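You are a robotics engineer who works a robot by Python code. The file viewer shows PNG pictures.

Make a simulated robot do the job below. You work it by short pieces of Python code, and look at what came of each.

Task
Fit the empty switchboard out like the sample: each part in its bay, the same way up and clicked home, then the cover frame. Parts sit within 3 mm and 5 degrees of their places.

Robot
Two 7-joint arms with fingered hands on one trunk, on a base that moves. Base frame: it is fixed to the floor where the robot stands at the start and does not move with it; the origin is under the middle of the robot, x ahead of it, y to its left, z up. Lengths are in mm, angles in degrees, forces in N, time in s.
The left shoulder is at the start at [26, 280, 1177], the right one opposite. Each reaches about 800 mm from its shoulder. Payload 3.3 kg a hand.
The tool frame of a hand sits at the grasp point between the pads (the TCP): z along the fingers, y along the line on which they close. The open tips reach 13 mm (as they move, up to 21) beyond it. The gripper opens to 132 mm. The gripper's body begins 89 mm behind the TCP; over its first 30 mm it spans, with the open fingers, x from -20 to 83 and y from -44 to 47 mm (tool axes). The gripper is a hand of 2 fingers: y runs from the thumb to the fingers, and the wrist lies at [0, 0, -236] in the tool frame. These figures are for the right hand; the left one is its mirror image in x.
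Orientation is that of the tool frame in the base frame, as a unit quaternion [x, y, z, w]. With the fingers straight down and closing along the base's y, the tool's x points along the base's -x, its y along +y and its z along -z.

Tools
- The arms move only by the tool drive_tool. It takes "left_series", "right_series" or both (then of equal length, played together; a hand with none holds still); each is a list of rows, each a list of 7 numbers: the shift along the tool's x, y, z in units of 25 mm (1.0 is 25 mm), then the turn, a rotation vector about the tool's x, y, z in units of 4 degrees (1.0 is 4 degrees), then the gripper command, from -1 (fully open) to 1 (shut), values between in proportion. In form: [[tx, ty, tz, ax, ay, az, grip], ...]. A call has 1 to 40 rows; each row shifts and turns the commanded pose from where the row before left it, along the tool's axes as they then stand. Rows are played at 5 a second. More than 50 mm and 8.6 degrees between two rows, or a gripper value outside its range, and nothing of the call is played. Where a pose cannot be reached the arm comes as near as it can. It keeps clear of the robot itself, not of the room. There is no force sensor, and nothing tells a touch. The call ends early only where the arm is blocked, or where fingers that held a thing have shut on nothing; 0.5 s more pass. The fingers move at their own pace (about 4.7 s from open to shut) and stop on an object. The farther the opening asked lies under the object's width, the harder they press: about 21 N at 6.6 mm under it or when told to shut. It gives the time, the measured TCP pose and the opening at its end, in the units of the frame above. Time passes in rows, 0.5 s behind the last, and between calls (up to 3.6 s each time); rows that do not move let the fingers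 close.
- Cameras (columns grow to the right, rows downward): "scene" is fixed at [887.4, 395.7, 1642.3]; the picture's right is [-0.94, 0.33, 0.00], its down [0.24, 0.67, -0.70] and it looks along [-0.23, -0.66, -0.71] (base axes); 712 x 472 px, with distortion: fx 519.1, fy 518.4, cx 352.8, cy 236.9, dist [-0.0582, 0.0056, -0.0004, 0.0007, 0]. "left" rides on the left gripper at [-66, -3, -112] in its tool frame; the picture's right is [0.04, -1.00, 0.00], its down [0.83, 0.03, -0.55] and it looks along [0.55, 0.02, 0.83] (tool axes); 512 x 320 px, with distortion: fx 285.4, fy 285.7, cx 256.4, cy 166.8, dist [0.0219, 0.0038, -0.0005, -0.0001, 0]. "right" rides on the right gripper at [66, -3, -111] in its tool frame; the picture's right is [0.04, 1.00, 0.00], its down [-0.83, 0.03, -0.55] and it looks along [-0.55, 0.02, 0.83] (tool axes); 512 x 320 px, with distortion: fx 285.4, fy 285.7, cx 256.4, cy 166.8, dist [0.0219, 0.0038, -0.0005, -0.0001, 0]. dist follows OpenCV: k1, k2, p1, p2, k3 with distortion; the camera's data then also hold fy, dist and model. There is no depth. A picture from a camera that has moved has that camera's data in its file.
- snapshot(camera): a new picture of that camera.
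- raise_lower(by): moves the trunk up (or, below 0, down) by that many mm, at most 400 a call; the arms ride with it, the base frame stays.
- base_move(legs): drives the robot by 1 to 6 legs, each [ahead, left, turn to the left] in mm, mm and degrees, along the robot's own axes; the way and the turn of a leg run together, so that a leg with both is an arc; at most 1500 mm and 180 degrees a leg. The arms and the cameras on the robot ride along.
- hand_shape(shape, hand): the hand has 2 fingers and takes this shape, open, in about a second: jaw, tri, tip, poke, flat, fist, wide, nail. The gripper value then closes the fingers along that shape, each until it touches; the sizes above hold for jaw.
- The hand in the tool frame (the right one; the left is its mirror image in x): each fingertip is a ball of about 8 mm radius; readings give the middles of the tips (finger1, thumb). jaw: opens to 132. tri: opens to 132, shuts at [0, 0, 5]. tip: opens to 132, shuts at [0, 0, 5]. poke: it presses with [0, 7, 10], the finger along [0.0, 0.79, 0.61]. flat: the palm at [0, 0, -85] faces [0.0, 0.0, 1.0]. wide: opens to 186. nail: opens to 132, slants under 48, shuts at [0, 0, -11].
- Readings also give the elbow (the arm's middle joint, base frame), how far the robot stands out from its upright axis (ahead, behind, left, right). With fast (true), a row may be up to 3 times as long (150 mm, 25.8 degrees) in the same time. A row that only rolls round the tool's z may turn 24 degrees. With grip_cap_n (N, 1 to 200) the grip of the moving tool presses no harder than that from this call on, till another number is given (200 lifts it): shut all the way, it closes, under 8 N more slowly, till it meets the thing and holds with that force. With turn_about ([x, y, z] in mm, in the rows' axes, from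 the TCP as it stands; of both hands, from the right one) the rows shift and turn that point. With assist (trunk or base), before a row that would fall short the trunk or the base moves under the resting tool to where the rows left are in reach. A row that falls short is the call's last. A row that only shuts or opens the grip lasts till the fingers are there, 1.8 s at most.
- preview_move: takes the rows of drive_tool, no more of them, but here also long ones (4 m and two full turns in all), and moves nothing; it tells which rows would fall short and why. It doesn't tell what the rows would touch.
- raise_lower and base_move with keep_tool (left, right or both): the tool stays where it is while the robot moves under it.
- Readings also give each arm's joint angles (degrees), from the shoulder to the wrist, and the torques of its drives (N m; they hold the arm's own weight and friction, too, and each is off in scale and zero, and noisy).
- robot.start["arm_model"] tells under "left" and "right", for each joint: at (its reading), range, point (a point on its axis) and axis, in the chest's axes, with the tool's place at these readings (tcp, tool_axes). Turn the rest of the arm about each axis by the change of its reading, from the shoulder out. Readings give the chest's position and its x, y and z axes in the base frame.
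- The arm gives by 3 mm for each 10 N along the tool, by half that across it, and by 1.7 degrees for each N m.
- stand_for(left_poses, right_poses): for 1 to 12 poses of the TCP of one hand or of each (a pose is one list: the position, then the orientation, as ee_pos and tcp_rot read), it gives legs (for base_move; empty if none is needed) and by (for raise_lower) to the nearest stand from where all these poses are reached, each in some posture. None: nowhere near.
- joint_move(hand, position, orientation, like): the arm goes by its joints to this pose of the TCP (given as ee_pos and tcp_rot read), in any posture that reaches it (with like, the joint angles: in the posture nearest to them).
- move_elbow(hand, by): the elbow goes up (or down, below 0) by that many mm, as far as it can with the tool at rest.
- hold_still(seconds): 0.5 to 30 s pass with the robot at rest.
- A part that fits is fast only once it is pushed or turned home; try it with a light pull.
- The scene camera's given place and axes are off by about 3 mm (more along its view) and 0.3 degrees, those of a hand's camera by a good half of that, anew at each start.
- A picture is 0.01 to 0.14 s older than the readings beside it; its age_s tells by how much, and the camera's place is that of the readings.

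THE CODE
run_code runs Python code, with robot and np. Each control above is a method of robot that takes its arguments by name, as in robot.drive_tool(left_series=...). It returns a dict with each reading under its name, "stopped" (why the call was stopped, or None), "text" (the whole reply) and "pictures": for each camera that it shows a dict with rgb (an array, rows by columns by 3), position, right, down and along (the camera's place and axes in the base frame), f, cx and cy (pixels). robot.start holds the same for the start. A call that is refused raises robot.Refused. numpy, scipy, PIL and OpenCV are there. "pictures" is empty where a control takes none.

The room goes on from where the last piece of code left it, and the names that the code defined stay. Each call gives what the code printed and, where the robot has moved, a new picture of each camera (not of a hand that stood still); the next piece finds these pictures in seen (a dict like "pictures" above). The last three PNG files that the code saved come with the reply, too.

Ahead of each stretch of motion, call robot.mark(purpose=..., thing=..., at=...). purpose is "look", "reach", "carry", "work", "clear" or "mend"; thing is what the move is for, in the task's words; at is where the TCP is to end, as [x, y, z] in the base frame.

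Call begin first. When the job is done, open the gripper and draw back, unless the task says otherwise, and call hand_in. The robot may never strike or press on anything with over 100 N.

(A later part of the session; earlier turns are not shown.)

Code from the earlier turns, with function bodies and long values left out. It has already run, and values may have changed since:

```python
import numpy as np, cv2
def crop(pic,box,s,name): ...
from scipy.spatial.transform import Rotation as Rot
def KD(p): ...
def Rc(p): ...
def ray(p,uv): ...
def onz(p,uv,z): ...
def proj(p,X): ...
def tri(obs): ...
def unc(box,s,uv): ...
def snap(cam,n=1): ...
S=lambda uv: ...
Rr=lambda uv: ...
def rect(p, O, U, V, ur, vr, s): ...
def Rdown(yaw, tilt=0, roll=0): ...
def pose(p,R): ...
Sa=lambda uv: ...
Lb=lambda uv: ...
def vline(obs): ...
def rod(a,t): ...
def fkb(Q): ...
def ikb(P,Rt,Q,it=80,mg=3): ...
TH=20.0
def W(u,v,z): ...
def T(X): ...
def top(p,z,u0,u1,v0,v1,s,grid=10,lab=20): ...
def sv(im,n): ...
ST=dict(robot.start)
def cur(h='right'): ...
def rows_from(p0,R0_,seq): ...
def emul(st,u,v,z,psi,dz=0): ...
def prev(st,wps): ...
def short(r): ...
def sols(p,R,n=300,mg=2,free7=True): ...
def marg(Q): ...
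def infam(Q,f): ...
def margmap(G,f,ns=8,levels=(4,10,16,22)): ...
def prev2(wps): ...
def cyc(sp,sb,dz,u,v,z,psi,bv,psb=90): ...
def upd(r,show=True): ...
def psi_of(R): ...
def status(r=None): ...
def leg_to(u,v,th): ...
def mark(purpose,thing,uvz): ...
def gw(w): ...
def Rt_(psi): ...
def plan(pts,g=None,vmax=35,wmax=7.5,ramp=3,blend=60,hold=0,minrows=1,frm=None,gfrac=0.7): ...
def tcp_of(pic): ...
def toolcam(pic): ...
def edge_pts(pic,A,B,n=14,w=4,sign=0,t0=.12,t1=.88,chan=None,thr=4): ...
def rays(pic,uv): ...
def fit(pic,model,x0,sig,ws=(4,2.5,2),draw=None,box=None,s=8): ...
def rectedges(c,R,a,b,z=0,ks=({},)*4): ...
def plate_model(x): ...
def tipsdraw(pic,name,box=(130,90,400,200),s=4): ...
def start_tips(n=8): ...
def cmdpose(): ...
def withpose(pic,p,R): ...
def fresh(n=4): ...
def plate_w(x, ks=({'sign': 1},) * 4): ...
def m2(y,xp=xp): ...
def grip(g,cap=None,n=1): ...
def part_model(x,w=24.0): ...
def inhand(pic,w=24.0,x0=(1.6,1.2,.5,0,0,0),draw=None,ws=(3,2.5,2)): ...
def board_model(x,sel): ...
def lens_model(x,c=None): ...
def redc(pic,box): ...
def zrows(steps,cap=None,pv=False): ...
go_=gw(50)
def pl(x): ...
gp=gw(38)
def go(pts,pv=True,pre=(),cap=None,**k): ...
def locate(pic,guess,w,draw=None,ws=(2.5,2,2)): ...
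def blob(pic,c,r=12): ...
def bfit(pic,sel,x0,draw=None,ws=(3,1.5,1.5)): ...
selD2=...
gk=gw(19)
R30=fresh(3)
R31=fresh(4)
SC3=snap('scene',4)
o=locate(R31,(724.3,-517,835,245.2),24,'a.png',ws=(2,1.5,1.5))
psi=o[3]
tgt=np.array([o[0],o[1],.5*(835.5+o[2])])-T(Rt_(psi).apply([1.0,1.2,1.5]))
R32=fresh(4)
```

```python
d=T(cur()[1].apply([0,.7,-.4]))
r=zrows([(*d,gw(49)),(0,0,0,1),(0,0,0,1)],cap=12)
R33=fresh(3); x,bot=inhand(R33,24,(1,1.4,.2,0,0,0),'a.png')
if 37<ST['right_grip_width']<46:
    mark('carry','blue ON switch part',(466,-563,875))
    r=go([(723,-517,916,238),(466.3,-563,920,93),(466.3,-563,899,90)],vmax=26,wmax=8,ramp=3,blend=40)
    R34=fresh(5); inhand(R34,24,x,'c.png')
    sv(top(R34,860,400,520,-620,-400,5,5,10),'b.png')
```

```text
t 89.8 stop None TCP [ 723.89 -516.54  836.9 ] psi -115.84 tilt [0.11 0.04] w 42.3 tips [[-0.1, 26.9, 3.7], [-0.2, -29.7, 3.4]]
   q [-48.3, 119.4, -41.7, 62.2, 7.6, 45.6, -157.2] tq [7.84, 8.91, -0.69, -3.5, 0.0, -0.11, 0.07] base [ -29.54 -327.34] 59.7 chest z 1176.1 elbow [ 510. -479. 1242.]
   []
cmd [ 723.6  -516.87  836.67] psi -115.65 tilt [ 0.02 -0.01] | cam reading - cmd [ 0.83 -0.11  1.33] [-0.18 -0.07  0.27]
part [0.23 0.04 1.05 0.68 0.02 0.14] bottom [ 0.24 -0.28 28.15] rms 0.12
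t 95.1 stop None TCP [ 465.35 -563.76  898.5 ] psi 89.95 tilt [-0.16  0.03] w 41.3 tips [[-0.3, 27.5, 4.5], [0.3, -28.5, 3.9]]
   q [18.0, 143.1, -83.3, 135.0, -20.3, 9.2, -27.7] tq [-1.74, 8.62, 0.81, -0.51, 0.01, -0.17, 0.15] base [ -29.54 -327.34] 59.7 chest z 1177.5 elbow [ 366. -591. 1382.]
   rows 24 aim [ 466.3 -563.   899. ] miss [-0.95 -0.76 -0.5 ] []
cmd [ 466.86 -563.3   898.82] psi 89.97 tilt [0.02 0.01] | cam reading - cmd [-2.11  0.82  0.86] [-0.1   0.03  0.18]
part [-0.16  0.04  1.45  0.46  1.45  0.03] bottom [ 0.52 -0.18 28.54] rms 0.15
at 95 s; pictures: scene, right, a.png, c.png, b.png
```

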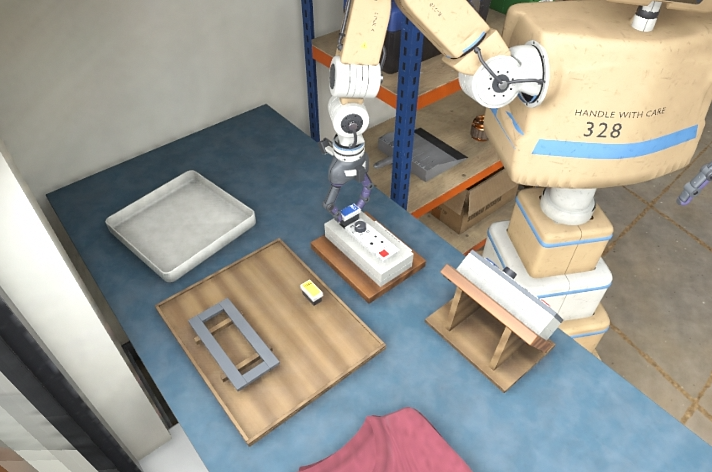

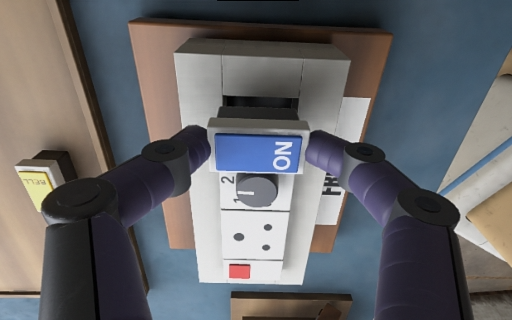

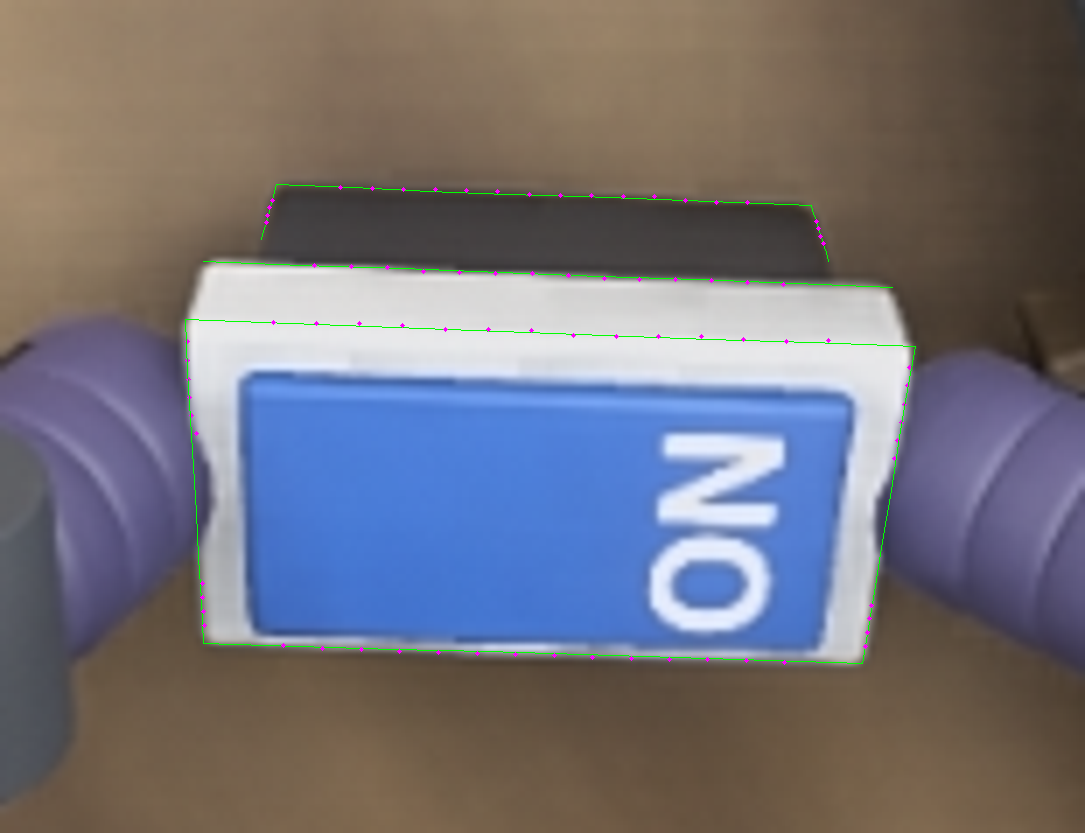

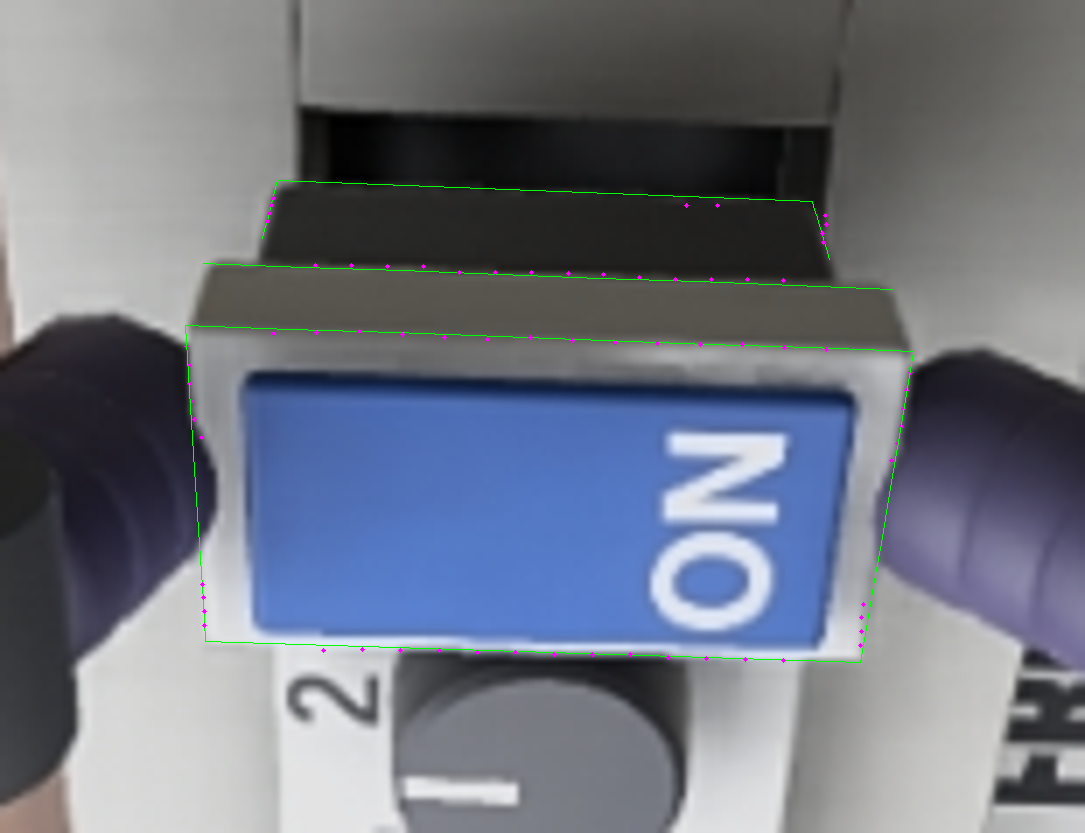

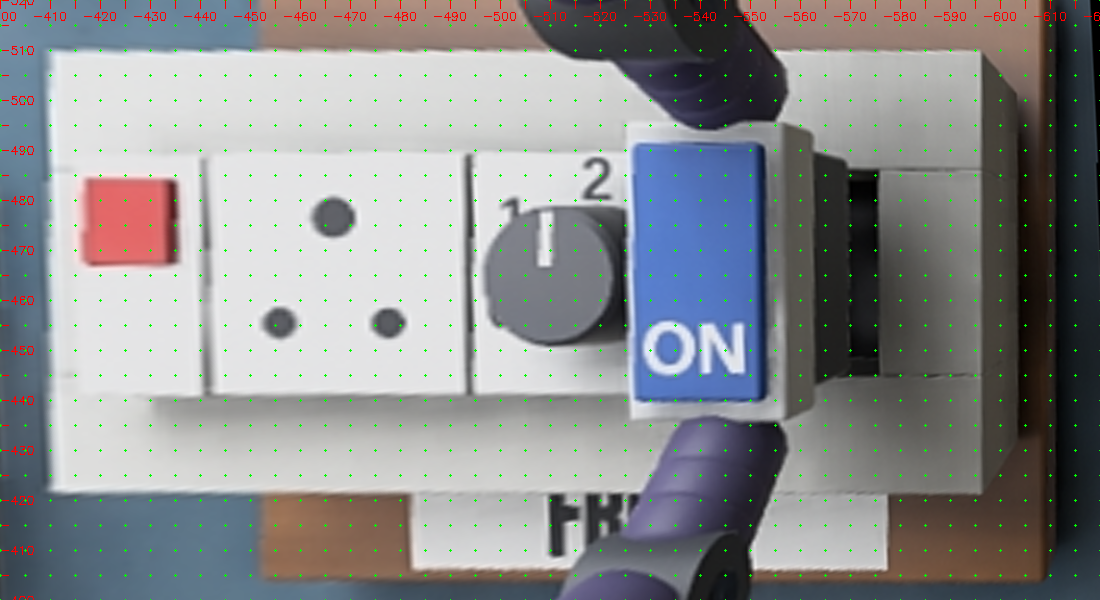

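```python
selB=[('u',44.2,-90,-55,0),('u',44.2,10,88,0),('u',-44.2,30,88,0),('v',-72.6,-16,16,1),('v',-93.1,0,38,-1),('v',93.1,-38,38,0),('u',20.63,-71.5,-68.5,0),('u',-20.63,-71.5,-68.5,0)]
xb=bfit(R34,selB,[465.6,-503,860,0],'a.png')
bot=np.array([.4,-.15,28.3]); p,R=cur(); e=T(p+R.apply(bot))-xb[:3]-[0,-61.6,0]; print('bottom - bay',e)
t=T(p)-[e[0]+.3,e[1],0]
r=go([(t[0],t[1],891.3,89.9)],vmax=6,ramp=1)
selB=selB[:6]
R35=fresh(4); xb=bfit(R35,selB,xb,'b.png'); p,R=cur(); e=T(p+R.apply(bot))-xb[:3]-[0,-61.6,0]; print('bottom - bay',e)
if np.abs(e[:2]).max()<1.0:
    t=T(p)-[.7*e[0],.7*e[1],0]
    r=go([(t[0],t[1],889,89.9),(t[0],t[1],876,89.9)],vmax=4,ramp=1,blend=2)
    R36=fresh(4)
    xb=bfit(R36,selB,xb,'a.png'); p,R=cur(); print('bottom - bay',T(p+R.apply(bot))-xb[:3]-[0,-61.6,0]); inhand(R36,24,x)
    SC2=snap('scene',4); crop(SC2,(322,190,387,250),14,'c.png')
```

```text
board [ 465.68 -503.13  860.25   -0.07] rms 0.12
bottom - bay [ 1.34  1.03 10.27]
t 96.0 stop None TCP [ 464.57 -564.43  891.6 ] psi 89.95 tilt [-0.16  0.03] w 41.5 tips [[-0.3, 27.5, 4.5], [0.3, -28.5, 3.9]]
   q [18.3, 141.6, -84.3, 134.7, -20.1, 7.8, -28.2] tq [-2.27, 8.34, 0.85, -0.36, -0.1, -0.17, 0.16] base [ -29.54 -327.34] 59.7 chest z 1177.5 elbow [ 372. -594. 1381.]
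   rows 3 aim [ 465.22 -564.33  891.3 ] miss [-0.65 -0.1   0.3 ] []
cmd [ 465.33 -564.34  890.98] psi 89.91 tilt [-0.   -0.04] | cam reading - cmd [-1.75  1.32  1.38] [-0.1  -0.09  0.09]
board [ 465.22 -502.69  859.3    -0.07] rms 0.06
bottom - bay [ 0.26 -0.47  3.38]
t 97.3 stop None TCP [ 464.25 -564.74  878.9 ] psi 89.95 tilt [-0.16  0.03] w 41.4 tips [[-0.3, 27.5, 4.5], [0.3, -28.5, 3.9]]
   q [18.5, 138.7, -85.5, 133.9, -19.7, 5.6, -28.4] tq [-1.08, 8.08, 0.74, -1.38, 0.24, -0.46, 0.1] base [ -29.63 -327.3 ] 59.7 chest z 1177.4 elbow [ 381. -600. 1372.]
   rows 5 aim [ 465.15 -564.01  876.  ] miss [-0.9  -0.73  2.9 ] []
cmd [ 465.34 -563.82  875.82] psi 89.87 tilt [0.01 0.01] | cam reading - cmd [-1.78 -0.33  3.61] [-0.19 -0.01  0.14]
board [ 465.21 -501.44  857.59   -0.11] rms 0.10
bottom - bay [  0.29  -1.17 -10.07]
part [0.34 0.28 0.16 4.27 0.68 1.4 ] bottom [ 0.69 -1.74 27.19] rms 0.25
at 97 s; pictures: scene, right, b.png, a.png, c.png
```

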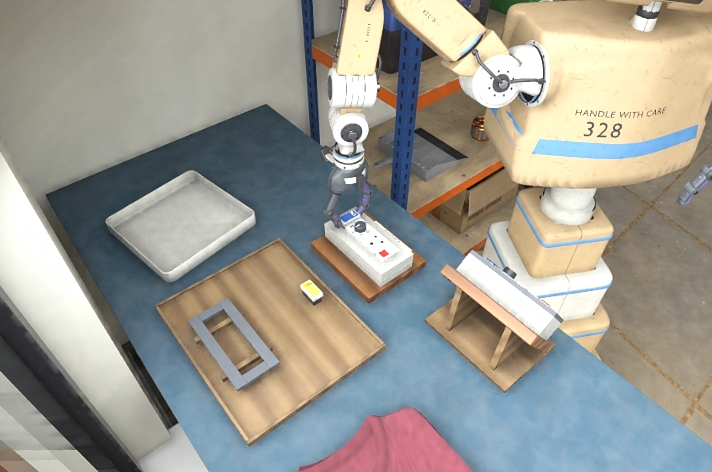

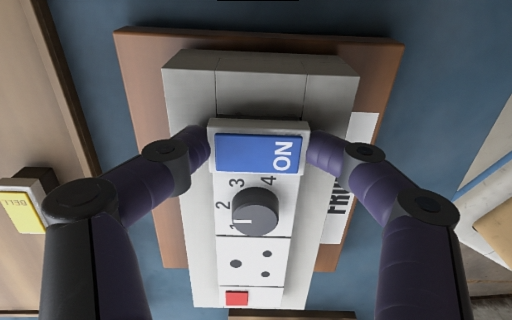

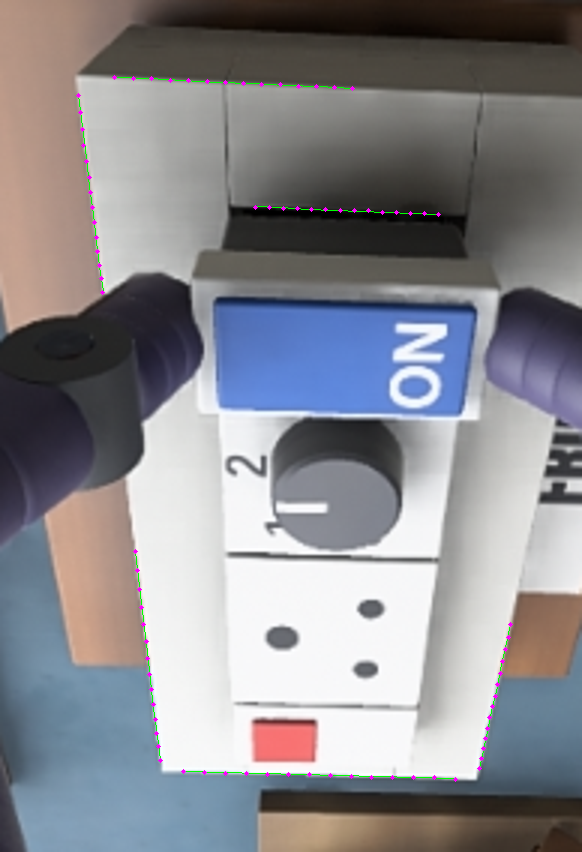

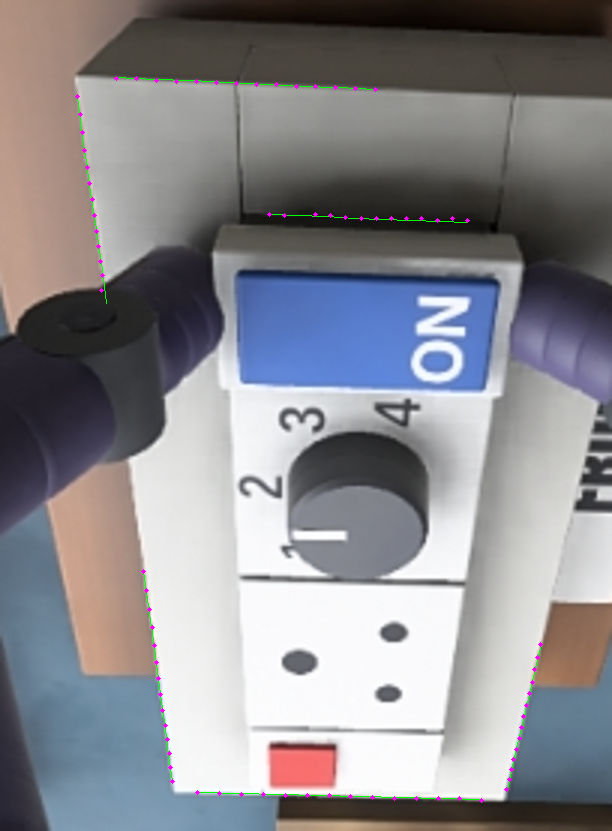

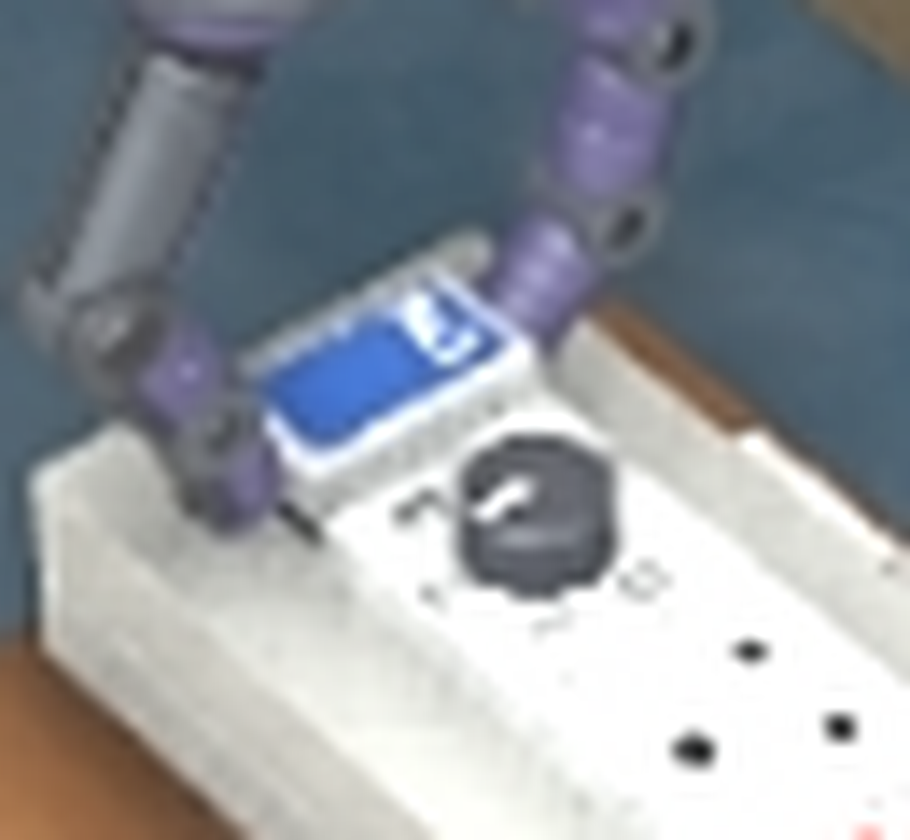

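```python
def board6(x,sel):
    c=W(*x[:3]);R=Rot.from_euler('z',TH+x[3],degrees=True)*Rot.from_rotvec(np.radians([x[4],x[5],0]));f=lambda a,b:c+R.apply([a,b,0]);E=[]
    for kind,pos,a,b,sg in sel: E.append((f(pos,a),f(pos,b),{'t0':0,'t1':1,'sign':sg}) if kind=='u' else (f(a,pos),f(b,pos),{'t0':0,'t1':1,'sign':sg}))
    return E
def inboard(pic,xb):
    c=W(*xb[:3]);R=Rot.from_euler('z',TH+xb[3],degrees=True)
    if len(xb)>4: R=R*Rot.from_rotvec(np.radians([xb[4],xb[5],0]))
    M=(Rot.from_euler('z',TH,degrees=True)*R.inv()); q=dict(pic); q['position']=M.apply(pic['position']-c)
    for k in('right','down','along'): q[k]=M.apply(pic[k])
    return q
x30=bfit(R30,selD2,[464.4,-503,860,0]); B30=inboard(R30,x30)
selB2=[s for s in selB if s[:2]!=('v',-72.6)]
x36=bfit(R36,selB2,xb); B36=inboard(R36,x36)
print(fit(R36,lambda x:board6(x,selB2),[*x36,0,0],[5,5,5,3,1,1],ws=(2,1.5)))
sv(np.vstack([top(B30,9.2,-28,28,-80,10,11,5,10),top(B36,17.8,-28,28,-80,10,11,5,10)]),'a.png')
BLUE=[-1,0,1]
def rock(x): return rectedges(x[:3],Rot.from_rotvec(np.radians(x[3:6])),x[6],x[7],ks=(None,)+({'sign':1,'chan':BLUE},)*3)
for q in (R33,R35,R36): print(fit(toolcam(q),rock,[.3,0,-2,0,0,0,18,37],[5,5,5,.01,.01,5,.01,.01],ws=(4,3,2)))
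crop(R36,(195,100,325,200),9,'b.png');crop(R35,(195,100,325,200),9,'c.png')
```

```text
board [ 463.43 -503.32  860.3    -0.37] rms 0.13
board [ 465.2  -501.4   857.62   -0.13] rms 0.08
(array([ 465.28, -501.27,  857.31,   -0.05,    0.19,   -0.01]), np.float64(0.07868948161347701))
(array([ 1.19, -0.08, -3.68, -0.  , -0.  , -0.06, 18.  , 37.  ]), np.float64(0.043908465036561706))
(array([ 1.36, -0.17, -3.61,  0.  ,  0.  , -0.01, 18.  , 37.  ]), np.float64(0.04060104203988794))
(array([ 1.19,  0.03, -4.01, -0.  , -0.  , -0.08, 18.  , 37.  ]), np.float64(0.062268185760023576))
at 97 s; pictures: a.png, b.png, c.png
```

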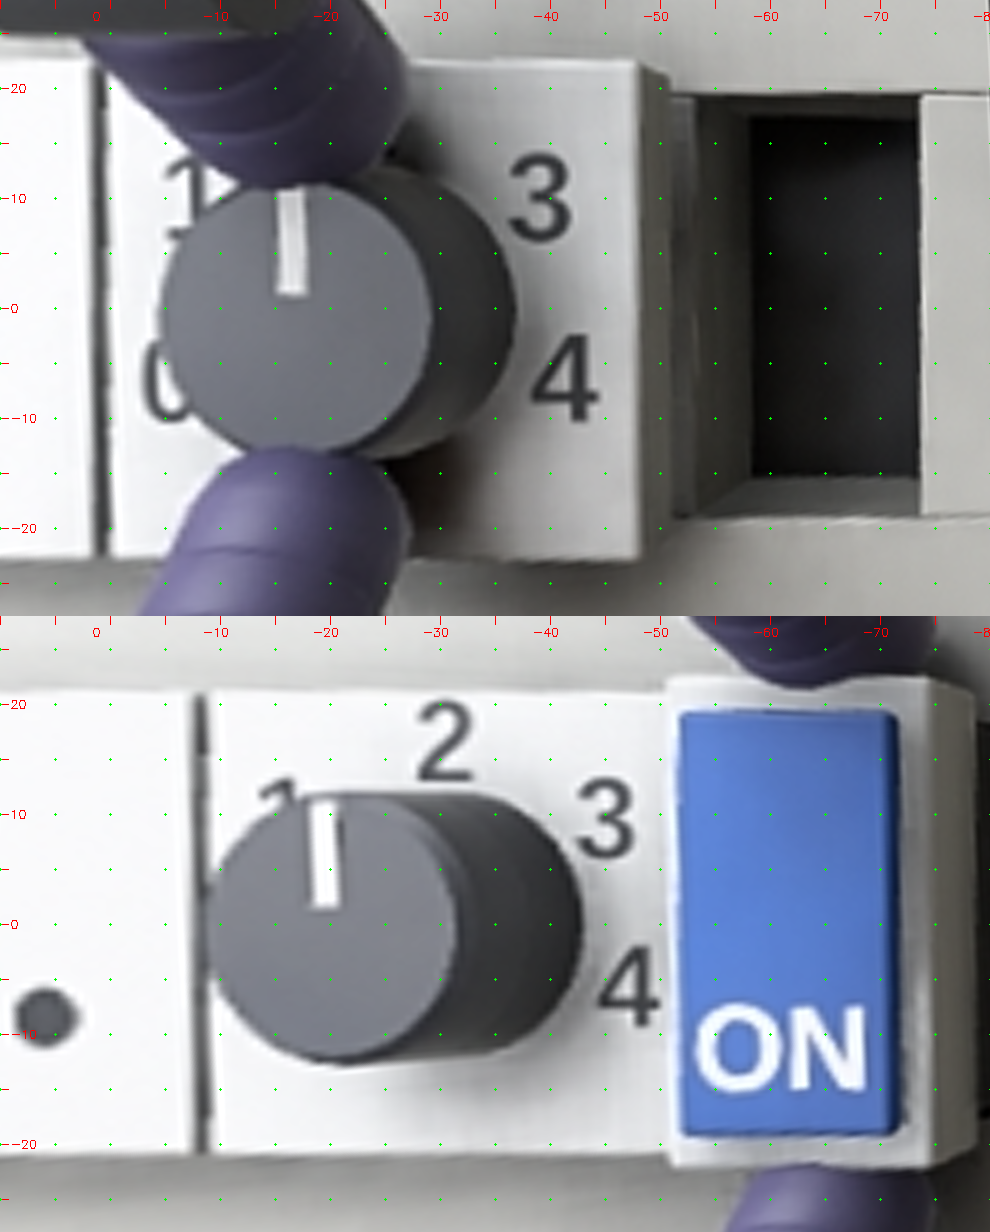

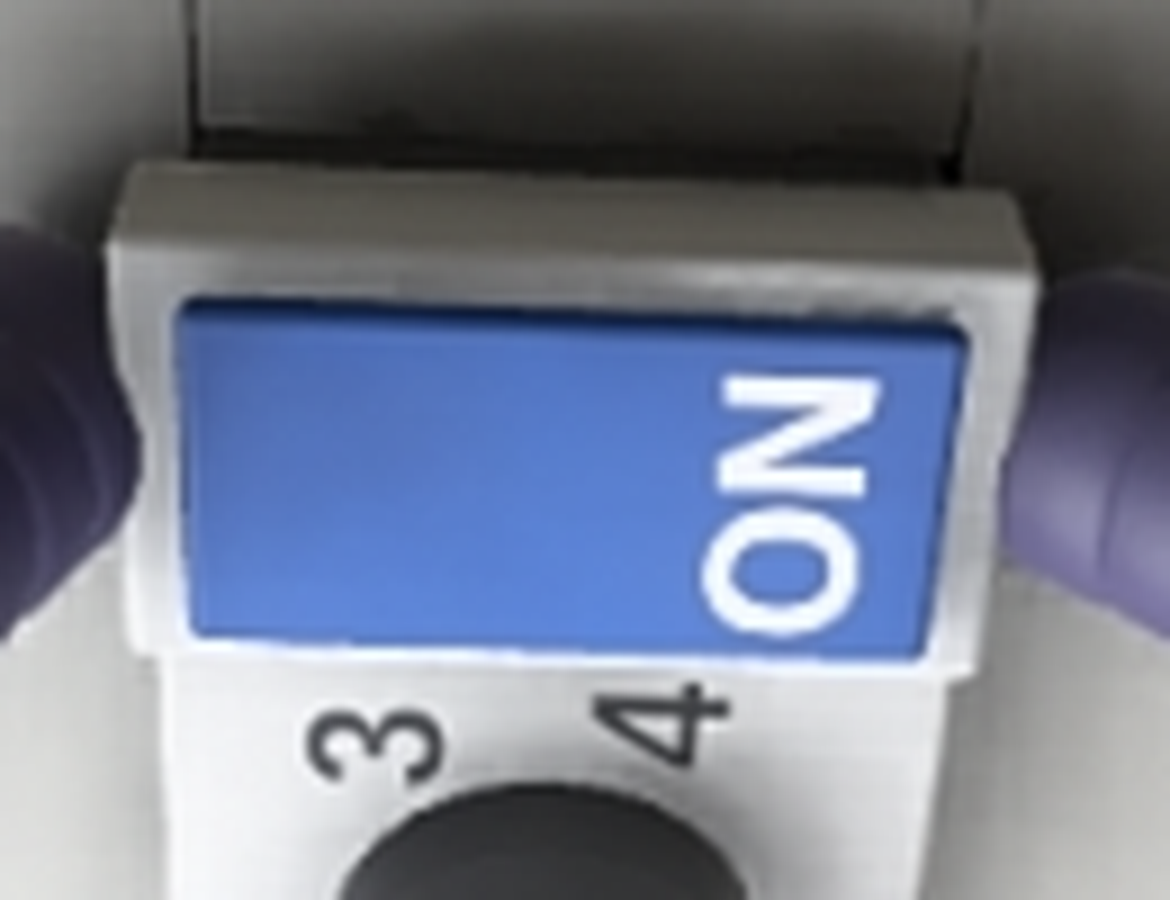

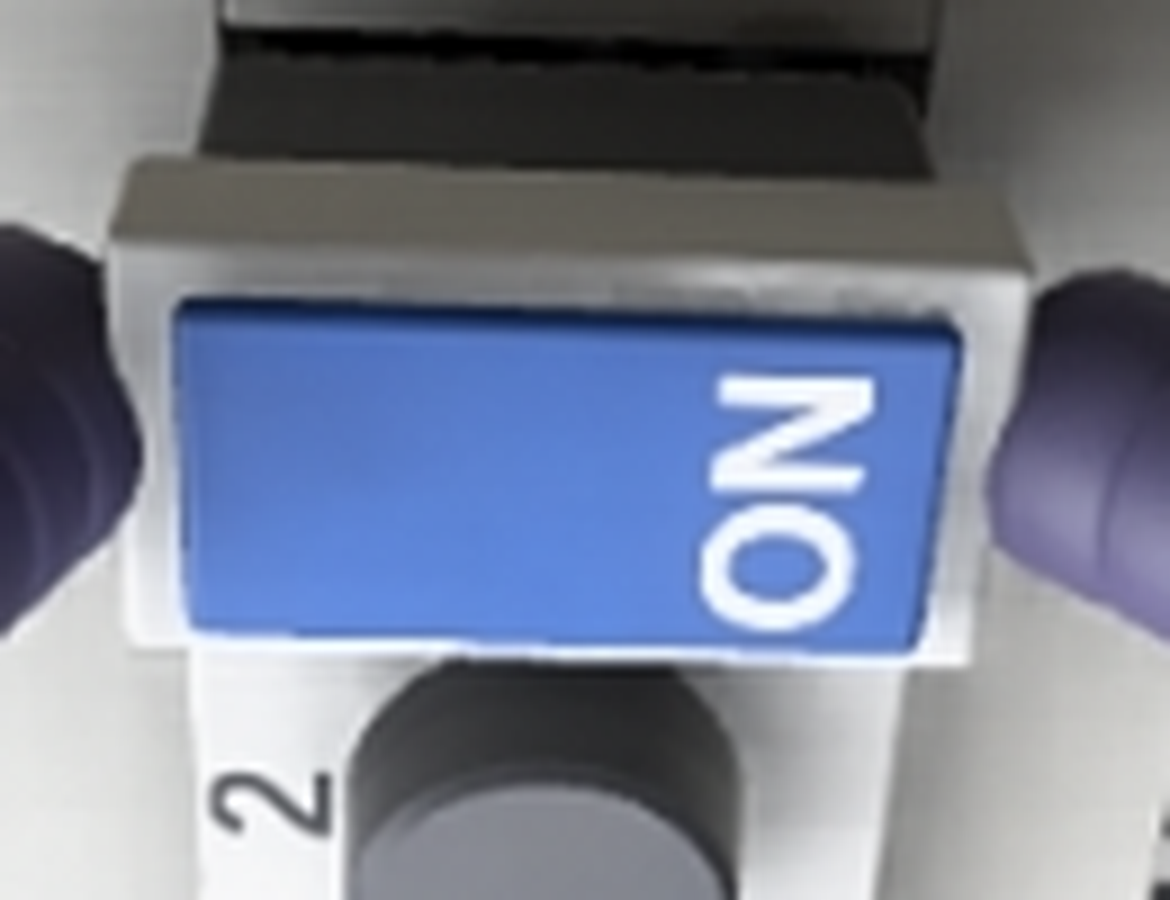

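```python
mark('work','blue ON switch part (press home)',(465.3,-563.2,876))
r=zrows([(0,.6,0,go_),(0,0,8,go_),(0,0,9,go_),(0,0,5.5,gw(42)),(0,0,0,1)]+[(0,0,d,1) for d in (-4,-3.5,-3,-3,-3,-2.5,-2,-1.5)],cap=200)
R37=fresh(4); SC2=snap('scene',4); crop(SC2,(322,190,387,250),14,'c.png'); crop(R37,(160,40,370,300),4.5,'a.png')
```

```text
t 102.3 stop None TCP [ 463.73 -563.81  888.1 ] psi 89.79 tilt [ 0.48 -0.09] w 0.0 tips [[-0.2, 3.9, 4.4], [0.2, -6.4, 3.8]]
   q [18.4, 140.2, -84.7, 134.2, -20.0, 6.5, -28.2] tq [-1.58, 1.16, -0.79, 1.04, 0.19, -0.14, 0.1] base [ -29.63 -327.3 ] 59.7 chest z 1177.8 elbow [ 375. -599. 1377.]
   []
cmd [ 464.58 -563.37  876.72] psi 89.88 tilt [-0.01  0.02] | cam reading - cmd [-0.34 -0.78 10.94] [0.38 0.21 0.05]
at 102 s; pictures: scene, right, c.png, a.png
```

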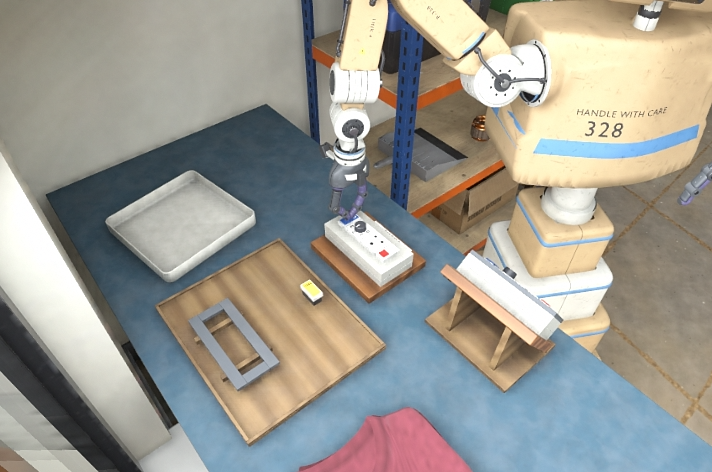

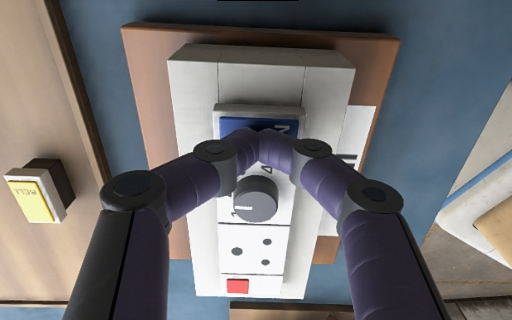

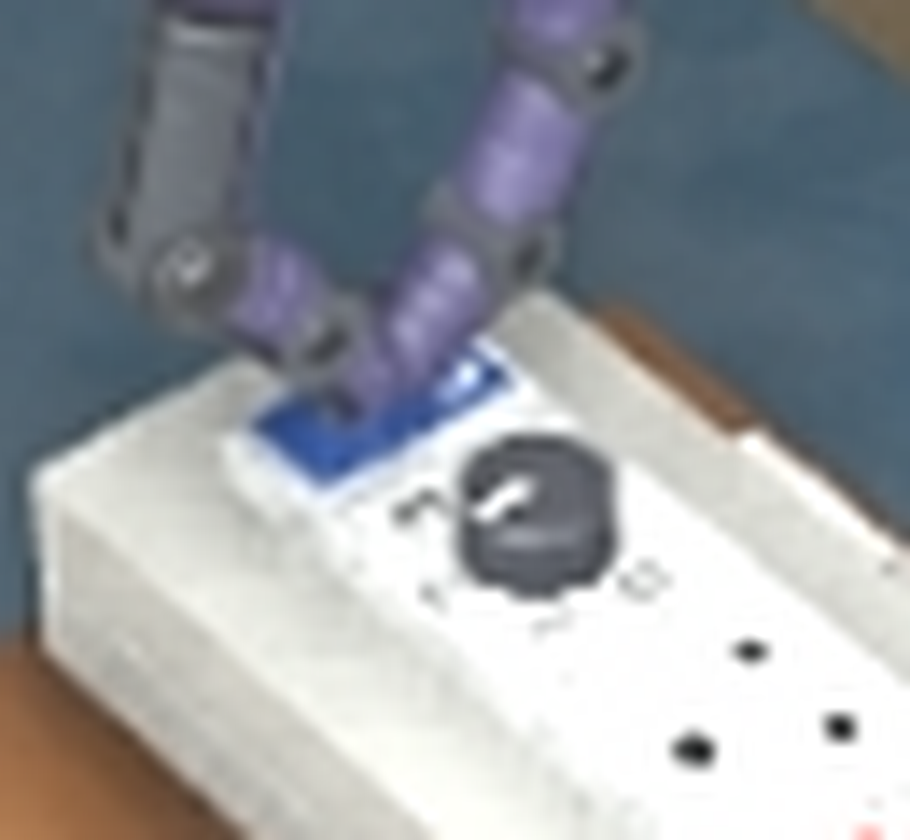

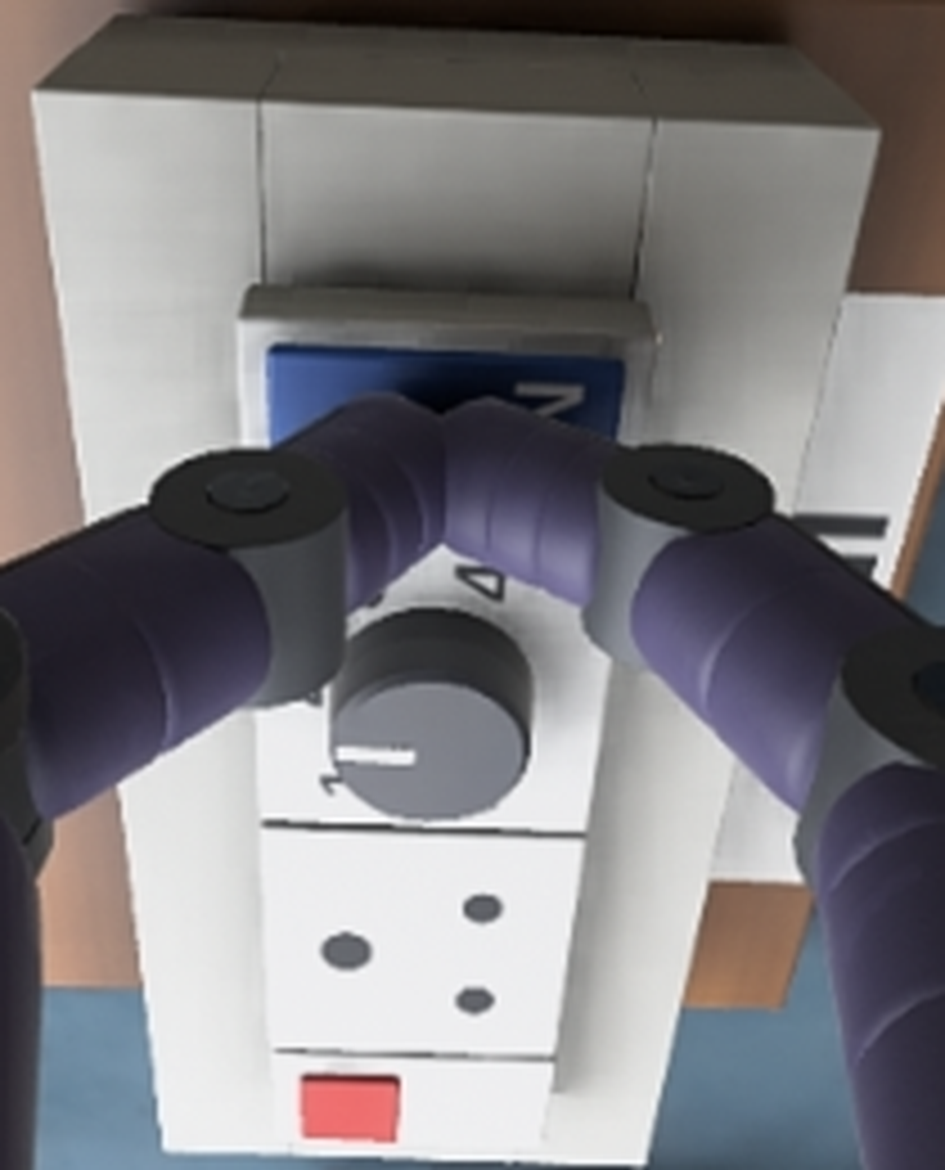

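```python
mark('work','blue ON switch part (light pull check)',(465.8,-563.3,877))
g=gw(53)
r=zrows([(0,0,7,1),(1.2,0,8.5,1),(0,0,0,g),(0,0,-7,g),(0,0,-7,g),(0,0,-5,g),(0,0,0,gp),(0,0,0,gp),(0,0,1.5,gp),(0,0,1.5,gp)],cap=4)
R38=fresh(5); SC3=snap('scene',4); crop(SC3,(322,190,412,280),11,'c.png')
x38=bfit(R38,selB2,[464.8,-503,860,0],ws=(4,2,1.5)); B38=inboard(R38,x38)
sv(top(B38,9.2,-35,35,-85,85,7,5,10),'a.png')
sv(top(SC3,825.5,740,870,-600,-370,5,10,20),'b.png')
```

```text
t 106.4 stop None TCP [ 466.5  -563.22  875.9 ] psi 90.04 tilt [0. 0.] w 42.5 tips [[0.2, 30.0, 5.5], [-0.8, -27.2, 5.1]]
   q [18.6, 138.2, -85.4, 133.9, -19.9, 5.0, -28.2] tq [-2.03, 8.75, 0.57, 0.63, -0.01, 0.25, 0.12] base [ -29.54 -327.34] 59.7 chest z 1177.5 elbow [ 385. -599. 1368.]
   []
cmd [ 466.36 -563.62  875.92] psi 89.87 tilt [0.   0.04] | cam reading - cmd [-1.32  1.23  1.77] [ 0.06  0.05 -0.01]
board [ 464.62 -502.4   860.32   -0.17] rms 0.08
at 106 s; pictures: scene, right, c.png, a.png, b.png
```

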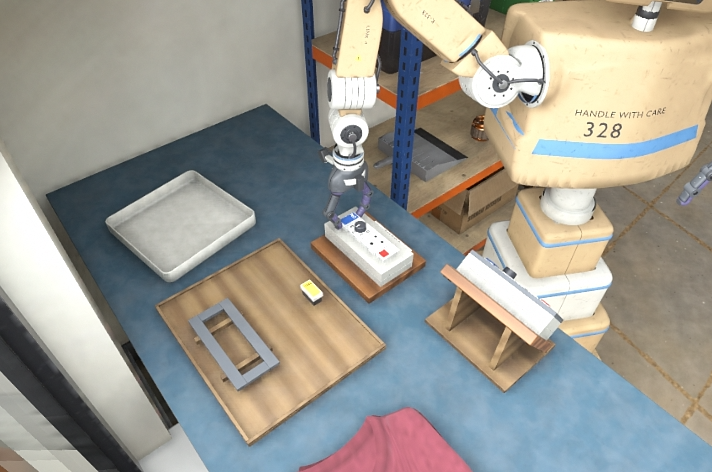

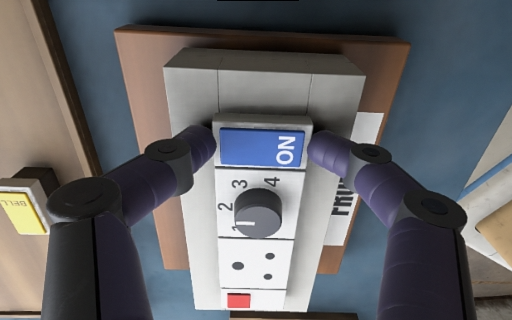

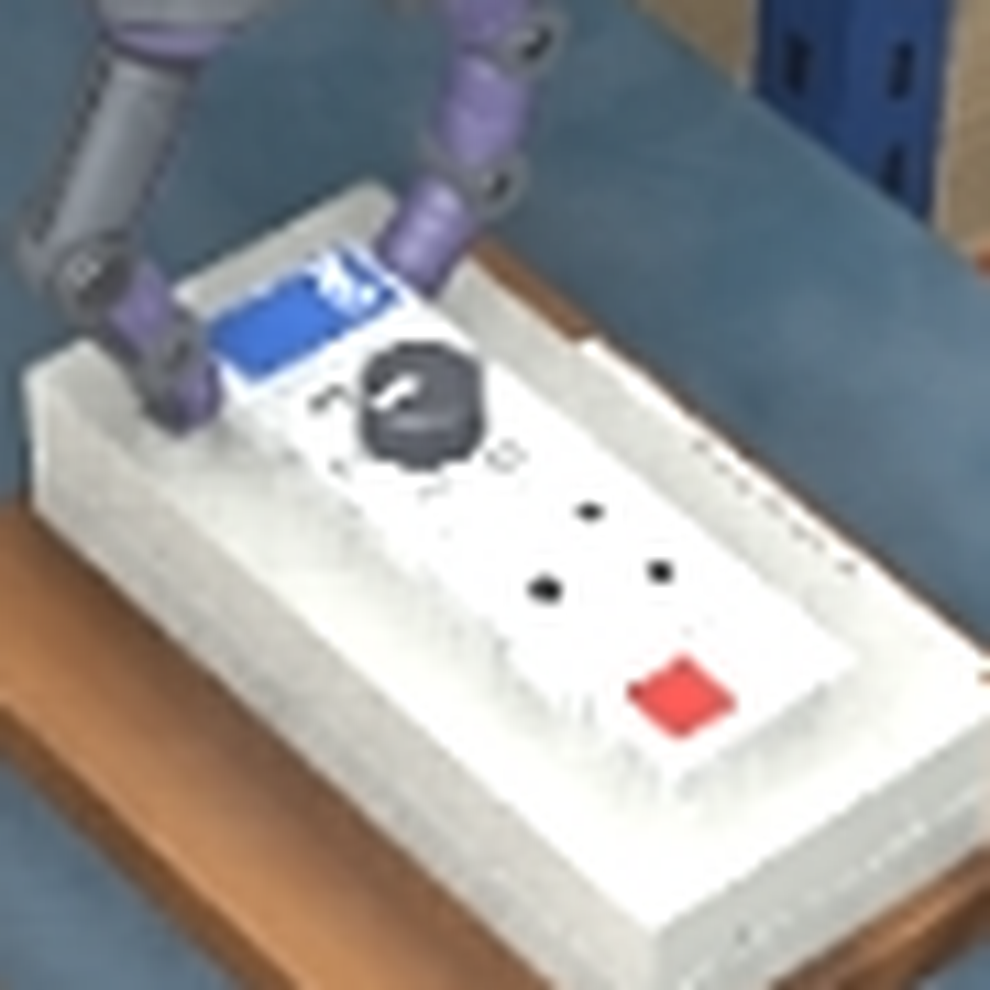

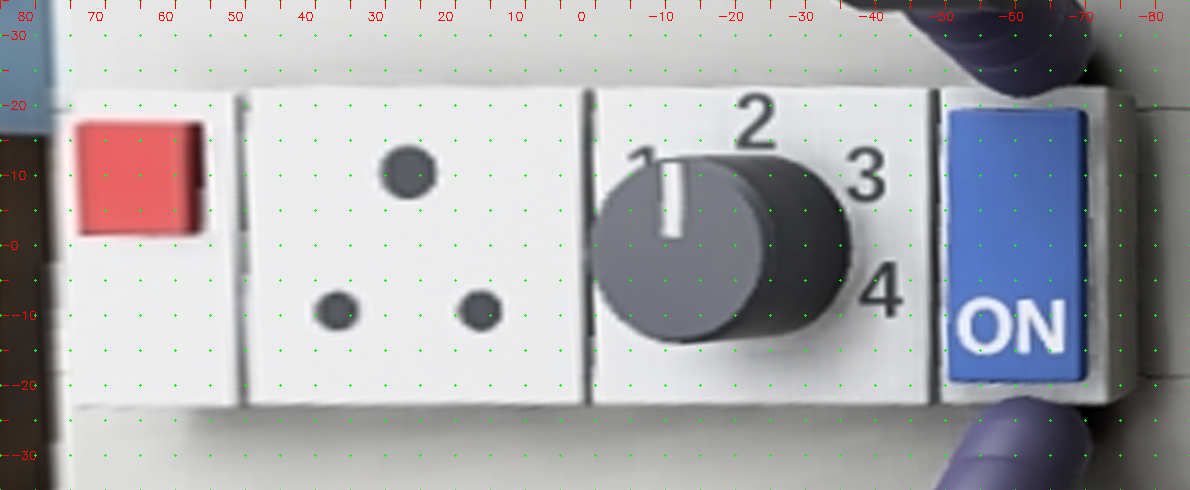

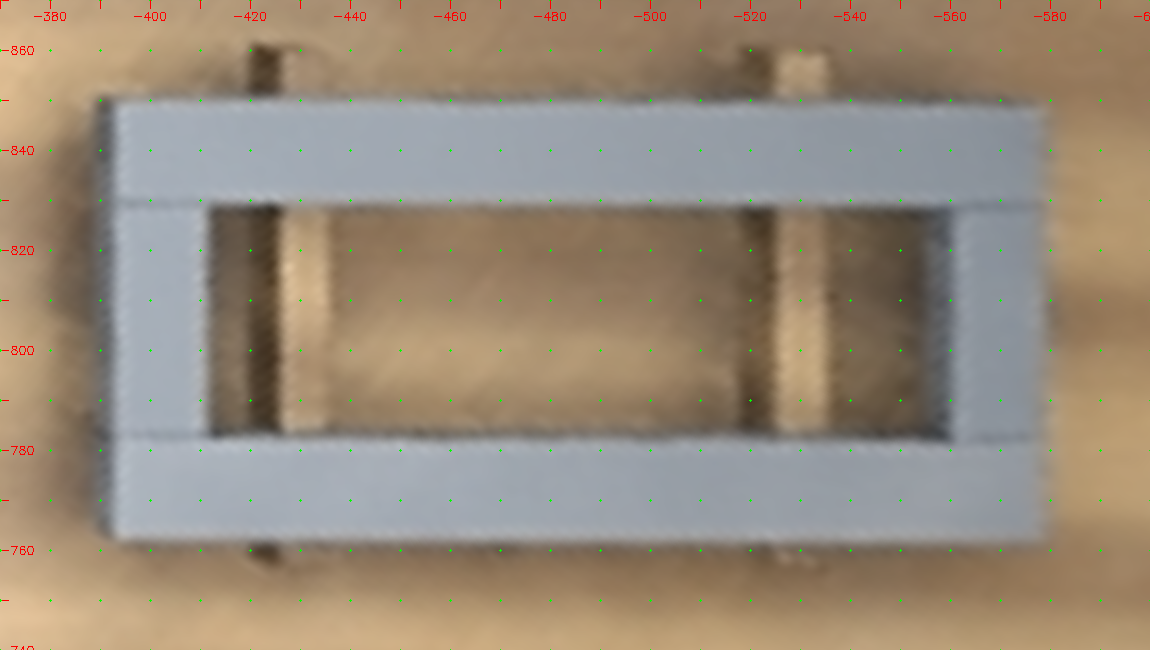

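```python
mark('reach','cover frame',(809,-483,828))
r=go([(467,-563.5,915,90),(690,-492,912,90),(720,-483,885,90)],pre=[(0,0,1.5,gp),(0,0,1.5,gw(46))],g=gw(99),vmax=32,ramp=2,blend=30,cap=14)
b=ST['robot x, y, heading']; leg=leg_to(60,-327.3,b[2]-TH); print(leg)
r=upd(robot.base_move(legs=[leg])); print(r['text'].split('\n')[-1])
R39=fresh(5)
sv(top(R39,826,745,875,-560,-380,6,5,10),'a.png')
```

```text
t 109.5 stop None TCP [ 719.44 -481.39  884.1 ] psi 89.79 tilt [-0.25 -0.04] w 97.9 tips [[-0.4, 57.1, 5.4], [0.2, -58.1, 5.2]]
   q [-32.7, 120.5, -31.0, 66.9, -27.1, 46.0, -22.9] tq [7.97, 10.25, 0.3, -3.49, 0.01, -0.14, 0.13] base [ -29.63 -327.3 ] 59.7 chest z 1177.6 elbow [ 497. -492. 1276.]
   rows 14 aim [ 720. -483.  885.] miss [-0.56  1.61 -0.9 ] []
[45.225303975505895, -77.38542887838702, 0.0]
t 111.3 stop None TCP [ 808.34 -483.63  884.8 ] psi 89.95 tilt [0. 0.] w 97.9 tips [[-0.4, 57.1, 5.4], [0.2, -58.1, 5.2]]
   q [-32.2, 120.6, -31.2, 67.2, -27.2, 45.7, -22.9] tq [7.25, 10.22, 0.89, -3.72, 0.08, 0.02, 0.14] base [  57.8  -330.93] 59.8 chest z 1176.2 elbow [ 586. -493. 1276.]
chest axes: [[0.1756, 0.9839, -0.033], [-0.9844, 0.1758, 0.0027], [0.0085, 0.032, 0.9995]]
cmd [ 808.41 -483.85  884.75] psi 89.93 tilt [0.05 0.06] | cam reading - cmd [-1.79 -0.03  2.59] [-0.08  0.03  0.06]
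at 111 s; pictures: scene, right, left, a.png
```

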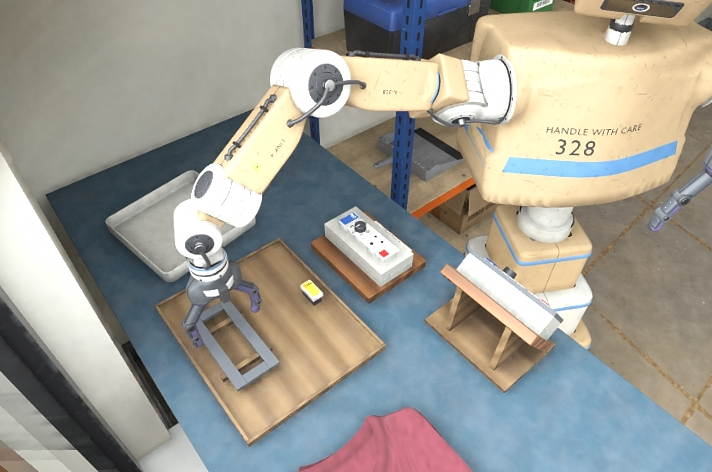

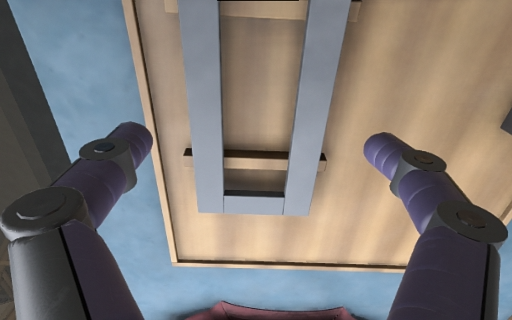

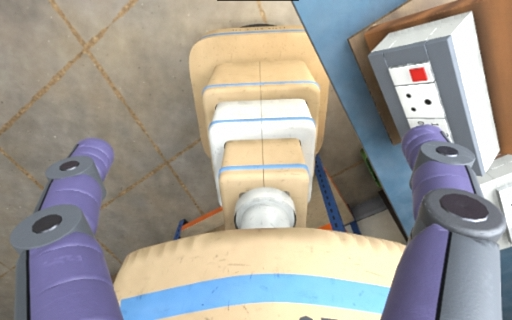

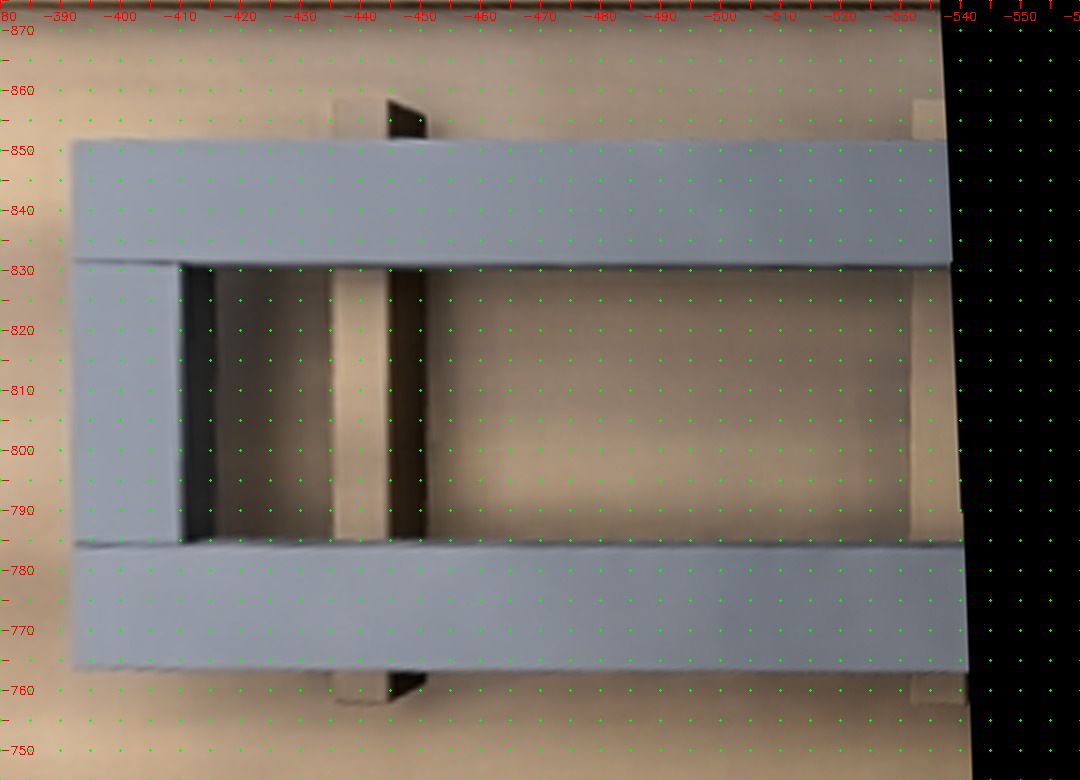

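```python
GB=[-1,0,1]
def frame_model(x,chan=GB,sg=1,xmax=40):
    c=x[:3];R=Rot.from_rotvec(np.radians(x[3:6]));f=lambda *a:c+R.apply(a);k={'sign':sg,'chan':chan,'t0':0,'t1':1,'thr':2}
    a,b,ai,bi=93.1,44.2,74.7,23.6
    return [(f(xmax,b,0),f(15,b,0),k),(f(-45,b,0),f(-a+3,b,0),k),(f(-a,b-3,0),f(-a,-b+3,0),k),(f(-a+3,-b,0),f(-45,-b,0),k),(f(15,-b,0),f(xmax,-b,0),k),
            (f(-ai,-bi+3,0),f(-ai,bi-3,0),{'sign':1,'t0':0,'t1':1})]
p,R=cur(); c=R.inv().apply(W(807.5,-485.1,826)-p)
xf,e=fit(toolcam(R39),frame_model,[*c,0,0,0],[5,5,3,.1,.1,3],ws=(3,2,2),draw='a.png'); o=T(p+R.apply(xf[:3])); psi=psi_of(R)-xf[5]; print(xf,e,o,psi)
tgt=o-T(Rt_(psi).apply([1.0,.9,2.1])); print(tgt)
r=go([(*tgt,psi)],vmax=12,ramp=2)
R40=fresh(4)
xf,e=fit(toolcam(R40),frame_model,[1,1.2,1.7,0,0,0],[5,5,3,1,1,3],ws=(4,3,2),draw='b.png'); print(xf,e)
tipsdraw(R40,'c.png',(90,90,440,200),3)
```

```text
[ 1.47  1.04 58.23  0.01  0.06  0.07] 0.06407680266617714 [ 807.43 -485.25  826.51] 89.85987846711122
[ 808.33 -484.25  828.61]
t 112.9 stop None TCP [ 807.93 -484.45  828.4 ] psi 89.95 tilt [0. 0.] w 97.9 tips [[-0.4, 57.1, 5.4], [0.2, -58.1, 5.2]]
   q [-45.5, 115.8, -22.2, 63.6, -22.7, 41.9, -20.8] tq [7.52, 8.43, 0.3, -3.76, 0.08, -0.1, 0.09] base [  57.67 -330.99] 59.8 chest z 1177.7 elbow [ 598. -489. 1235.]
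   rows 7 aim [ 808.33 -484.25  828.61] miss [-0.4  -0.19 -0.21] []
cmd [ 808.51 -484.32  829.08] psi 89.86 tilt [0.   0.01] | cam reading - cmd [-1.09 -0.13  1.87] [-0.13  0.06  0.06]
[0.68 1.33 1.3  0.21 0.2  0.09] 0.05239375427127695
at 113 s; pictures: scene, right, a.png, b.png, c.png
```

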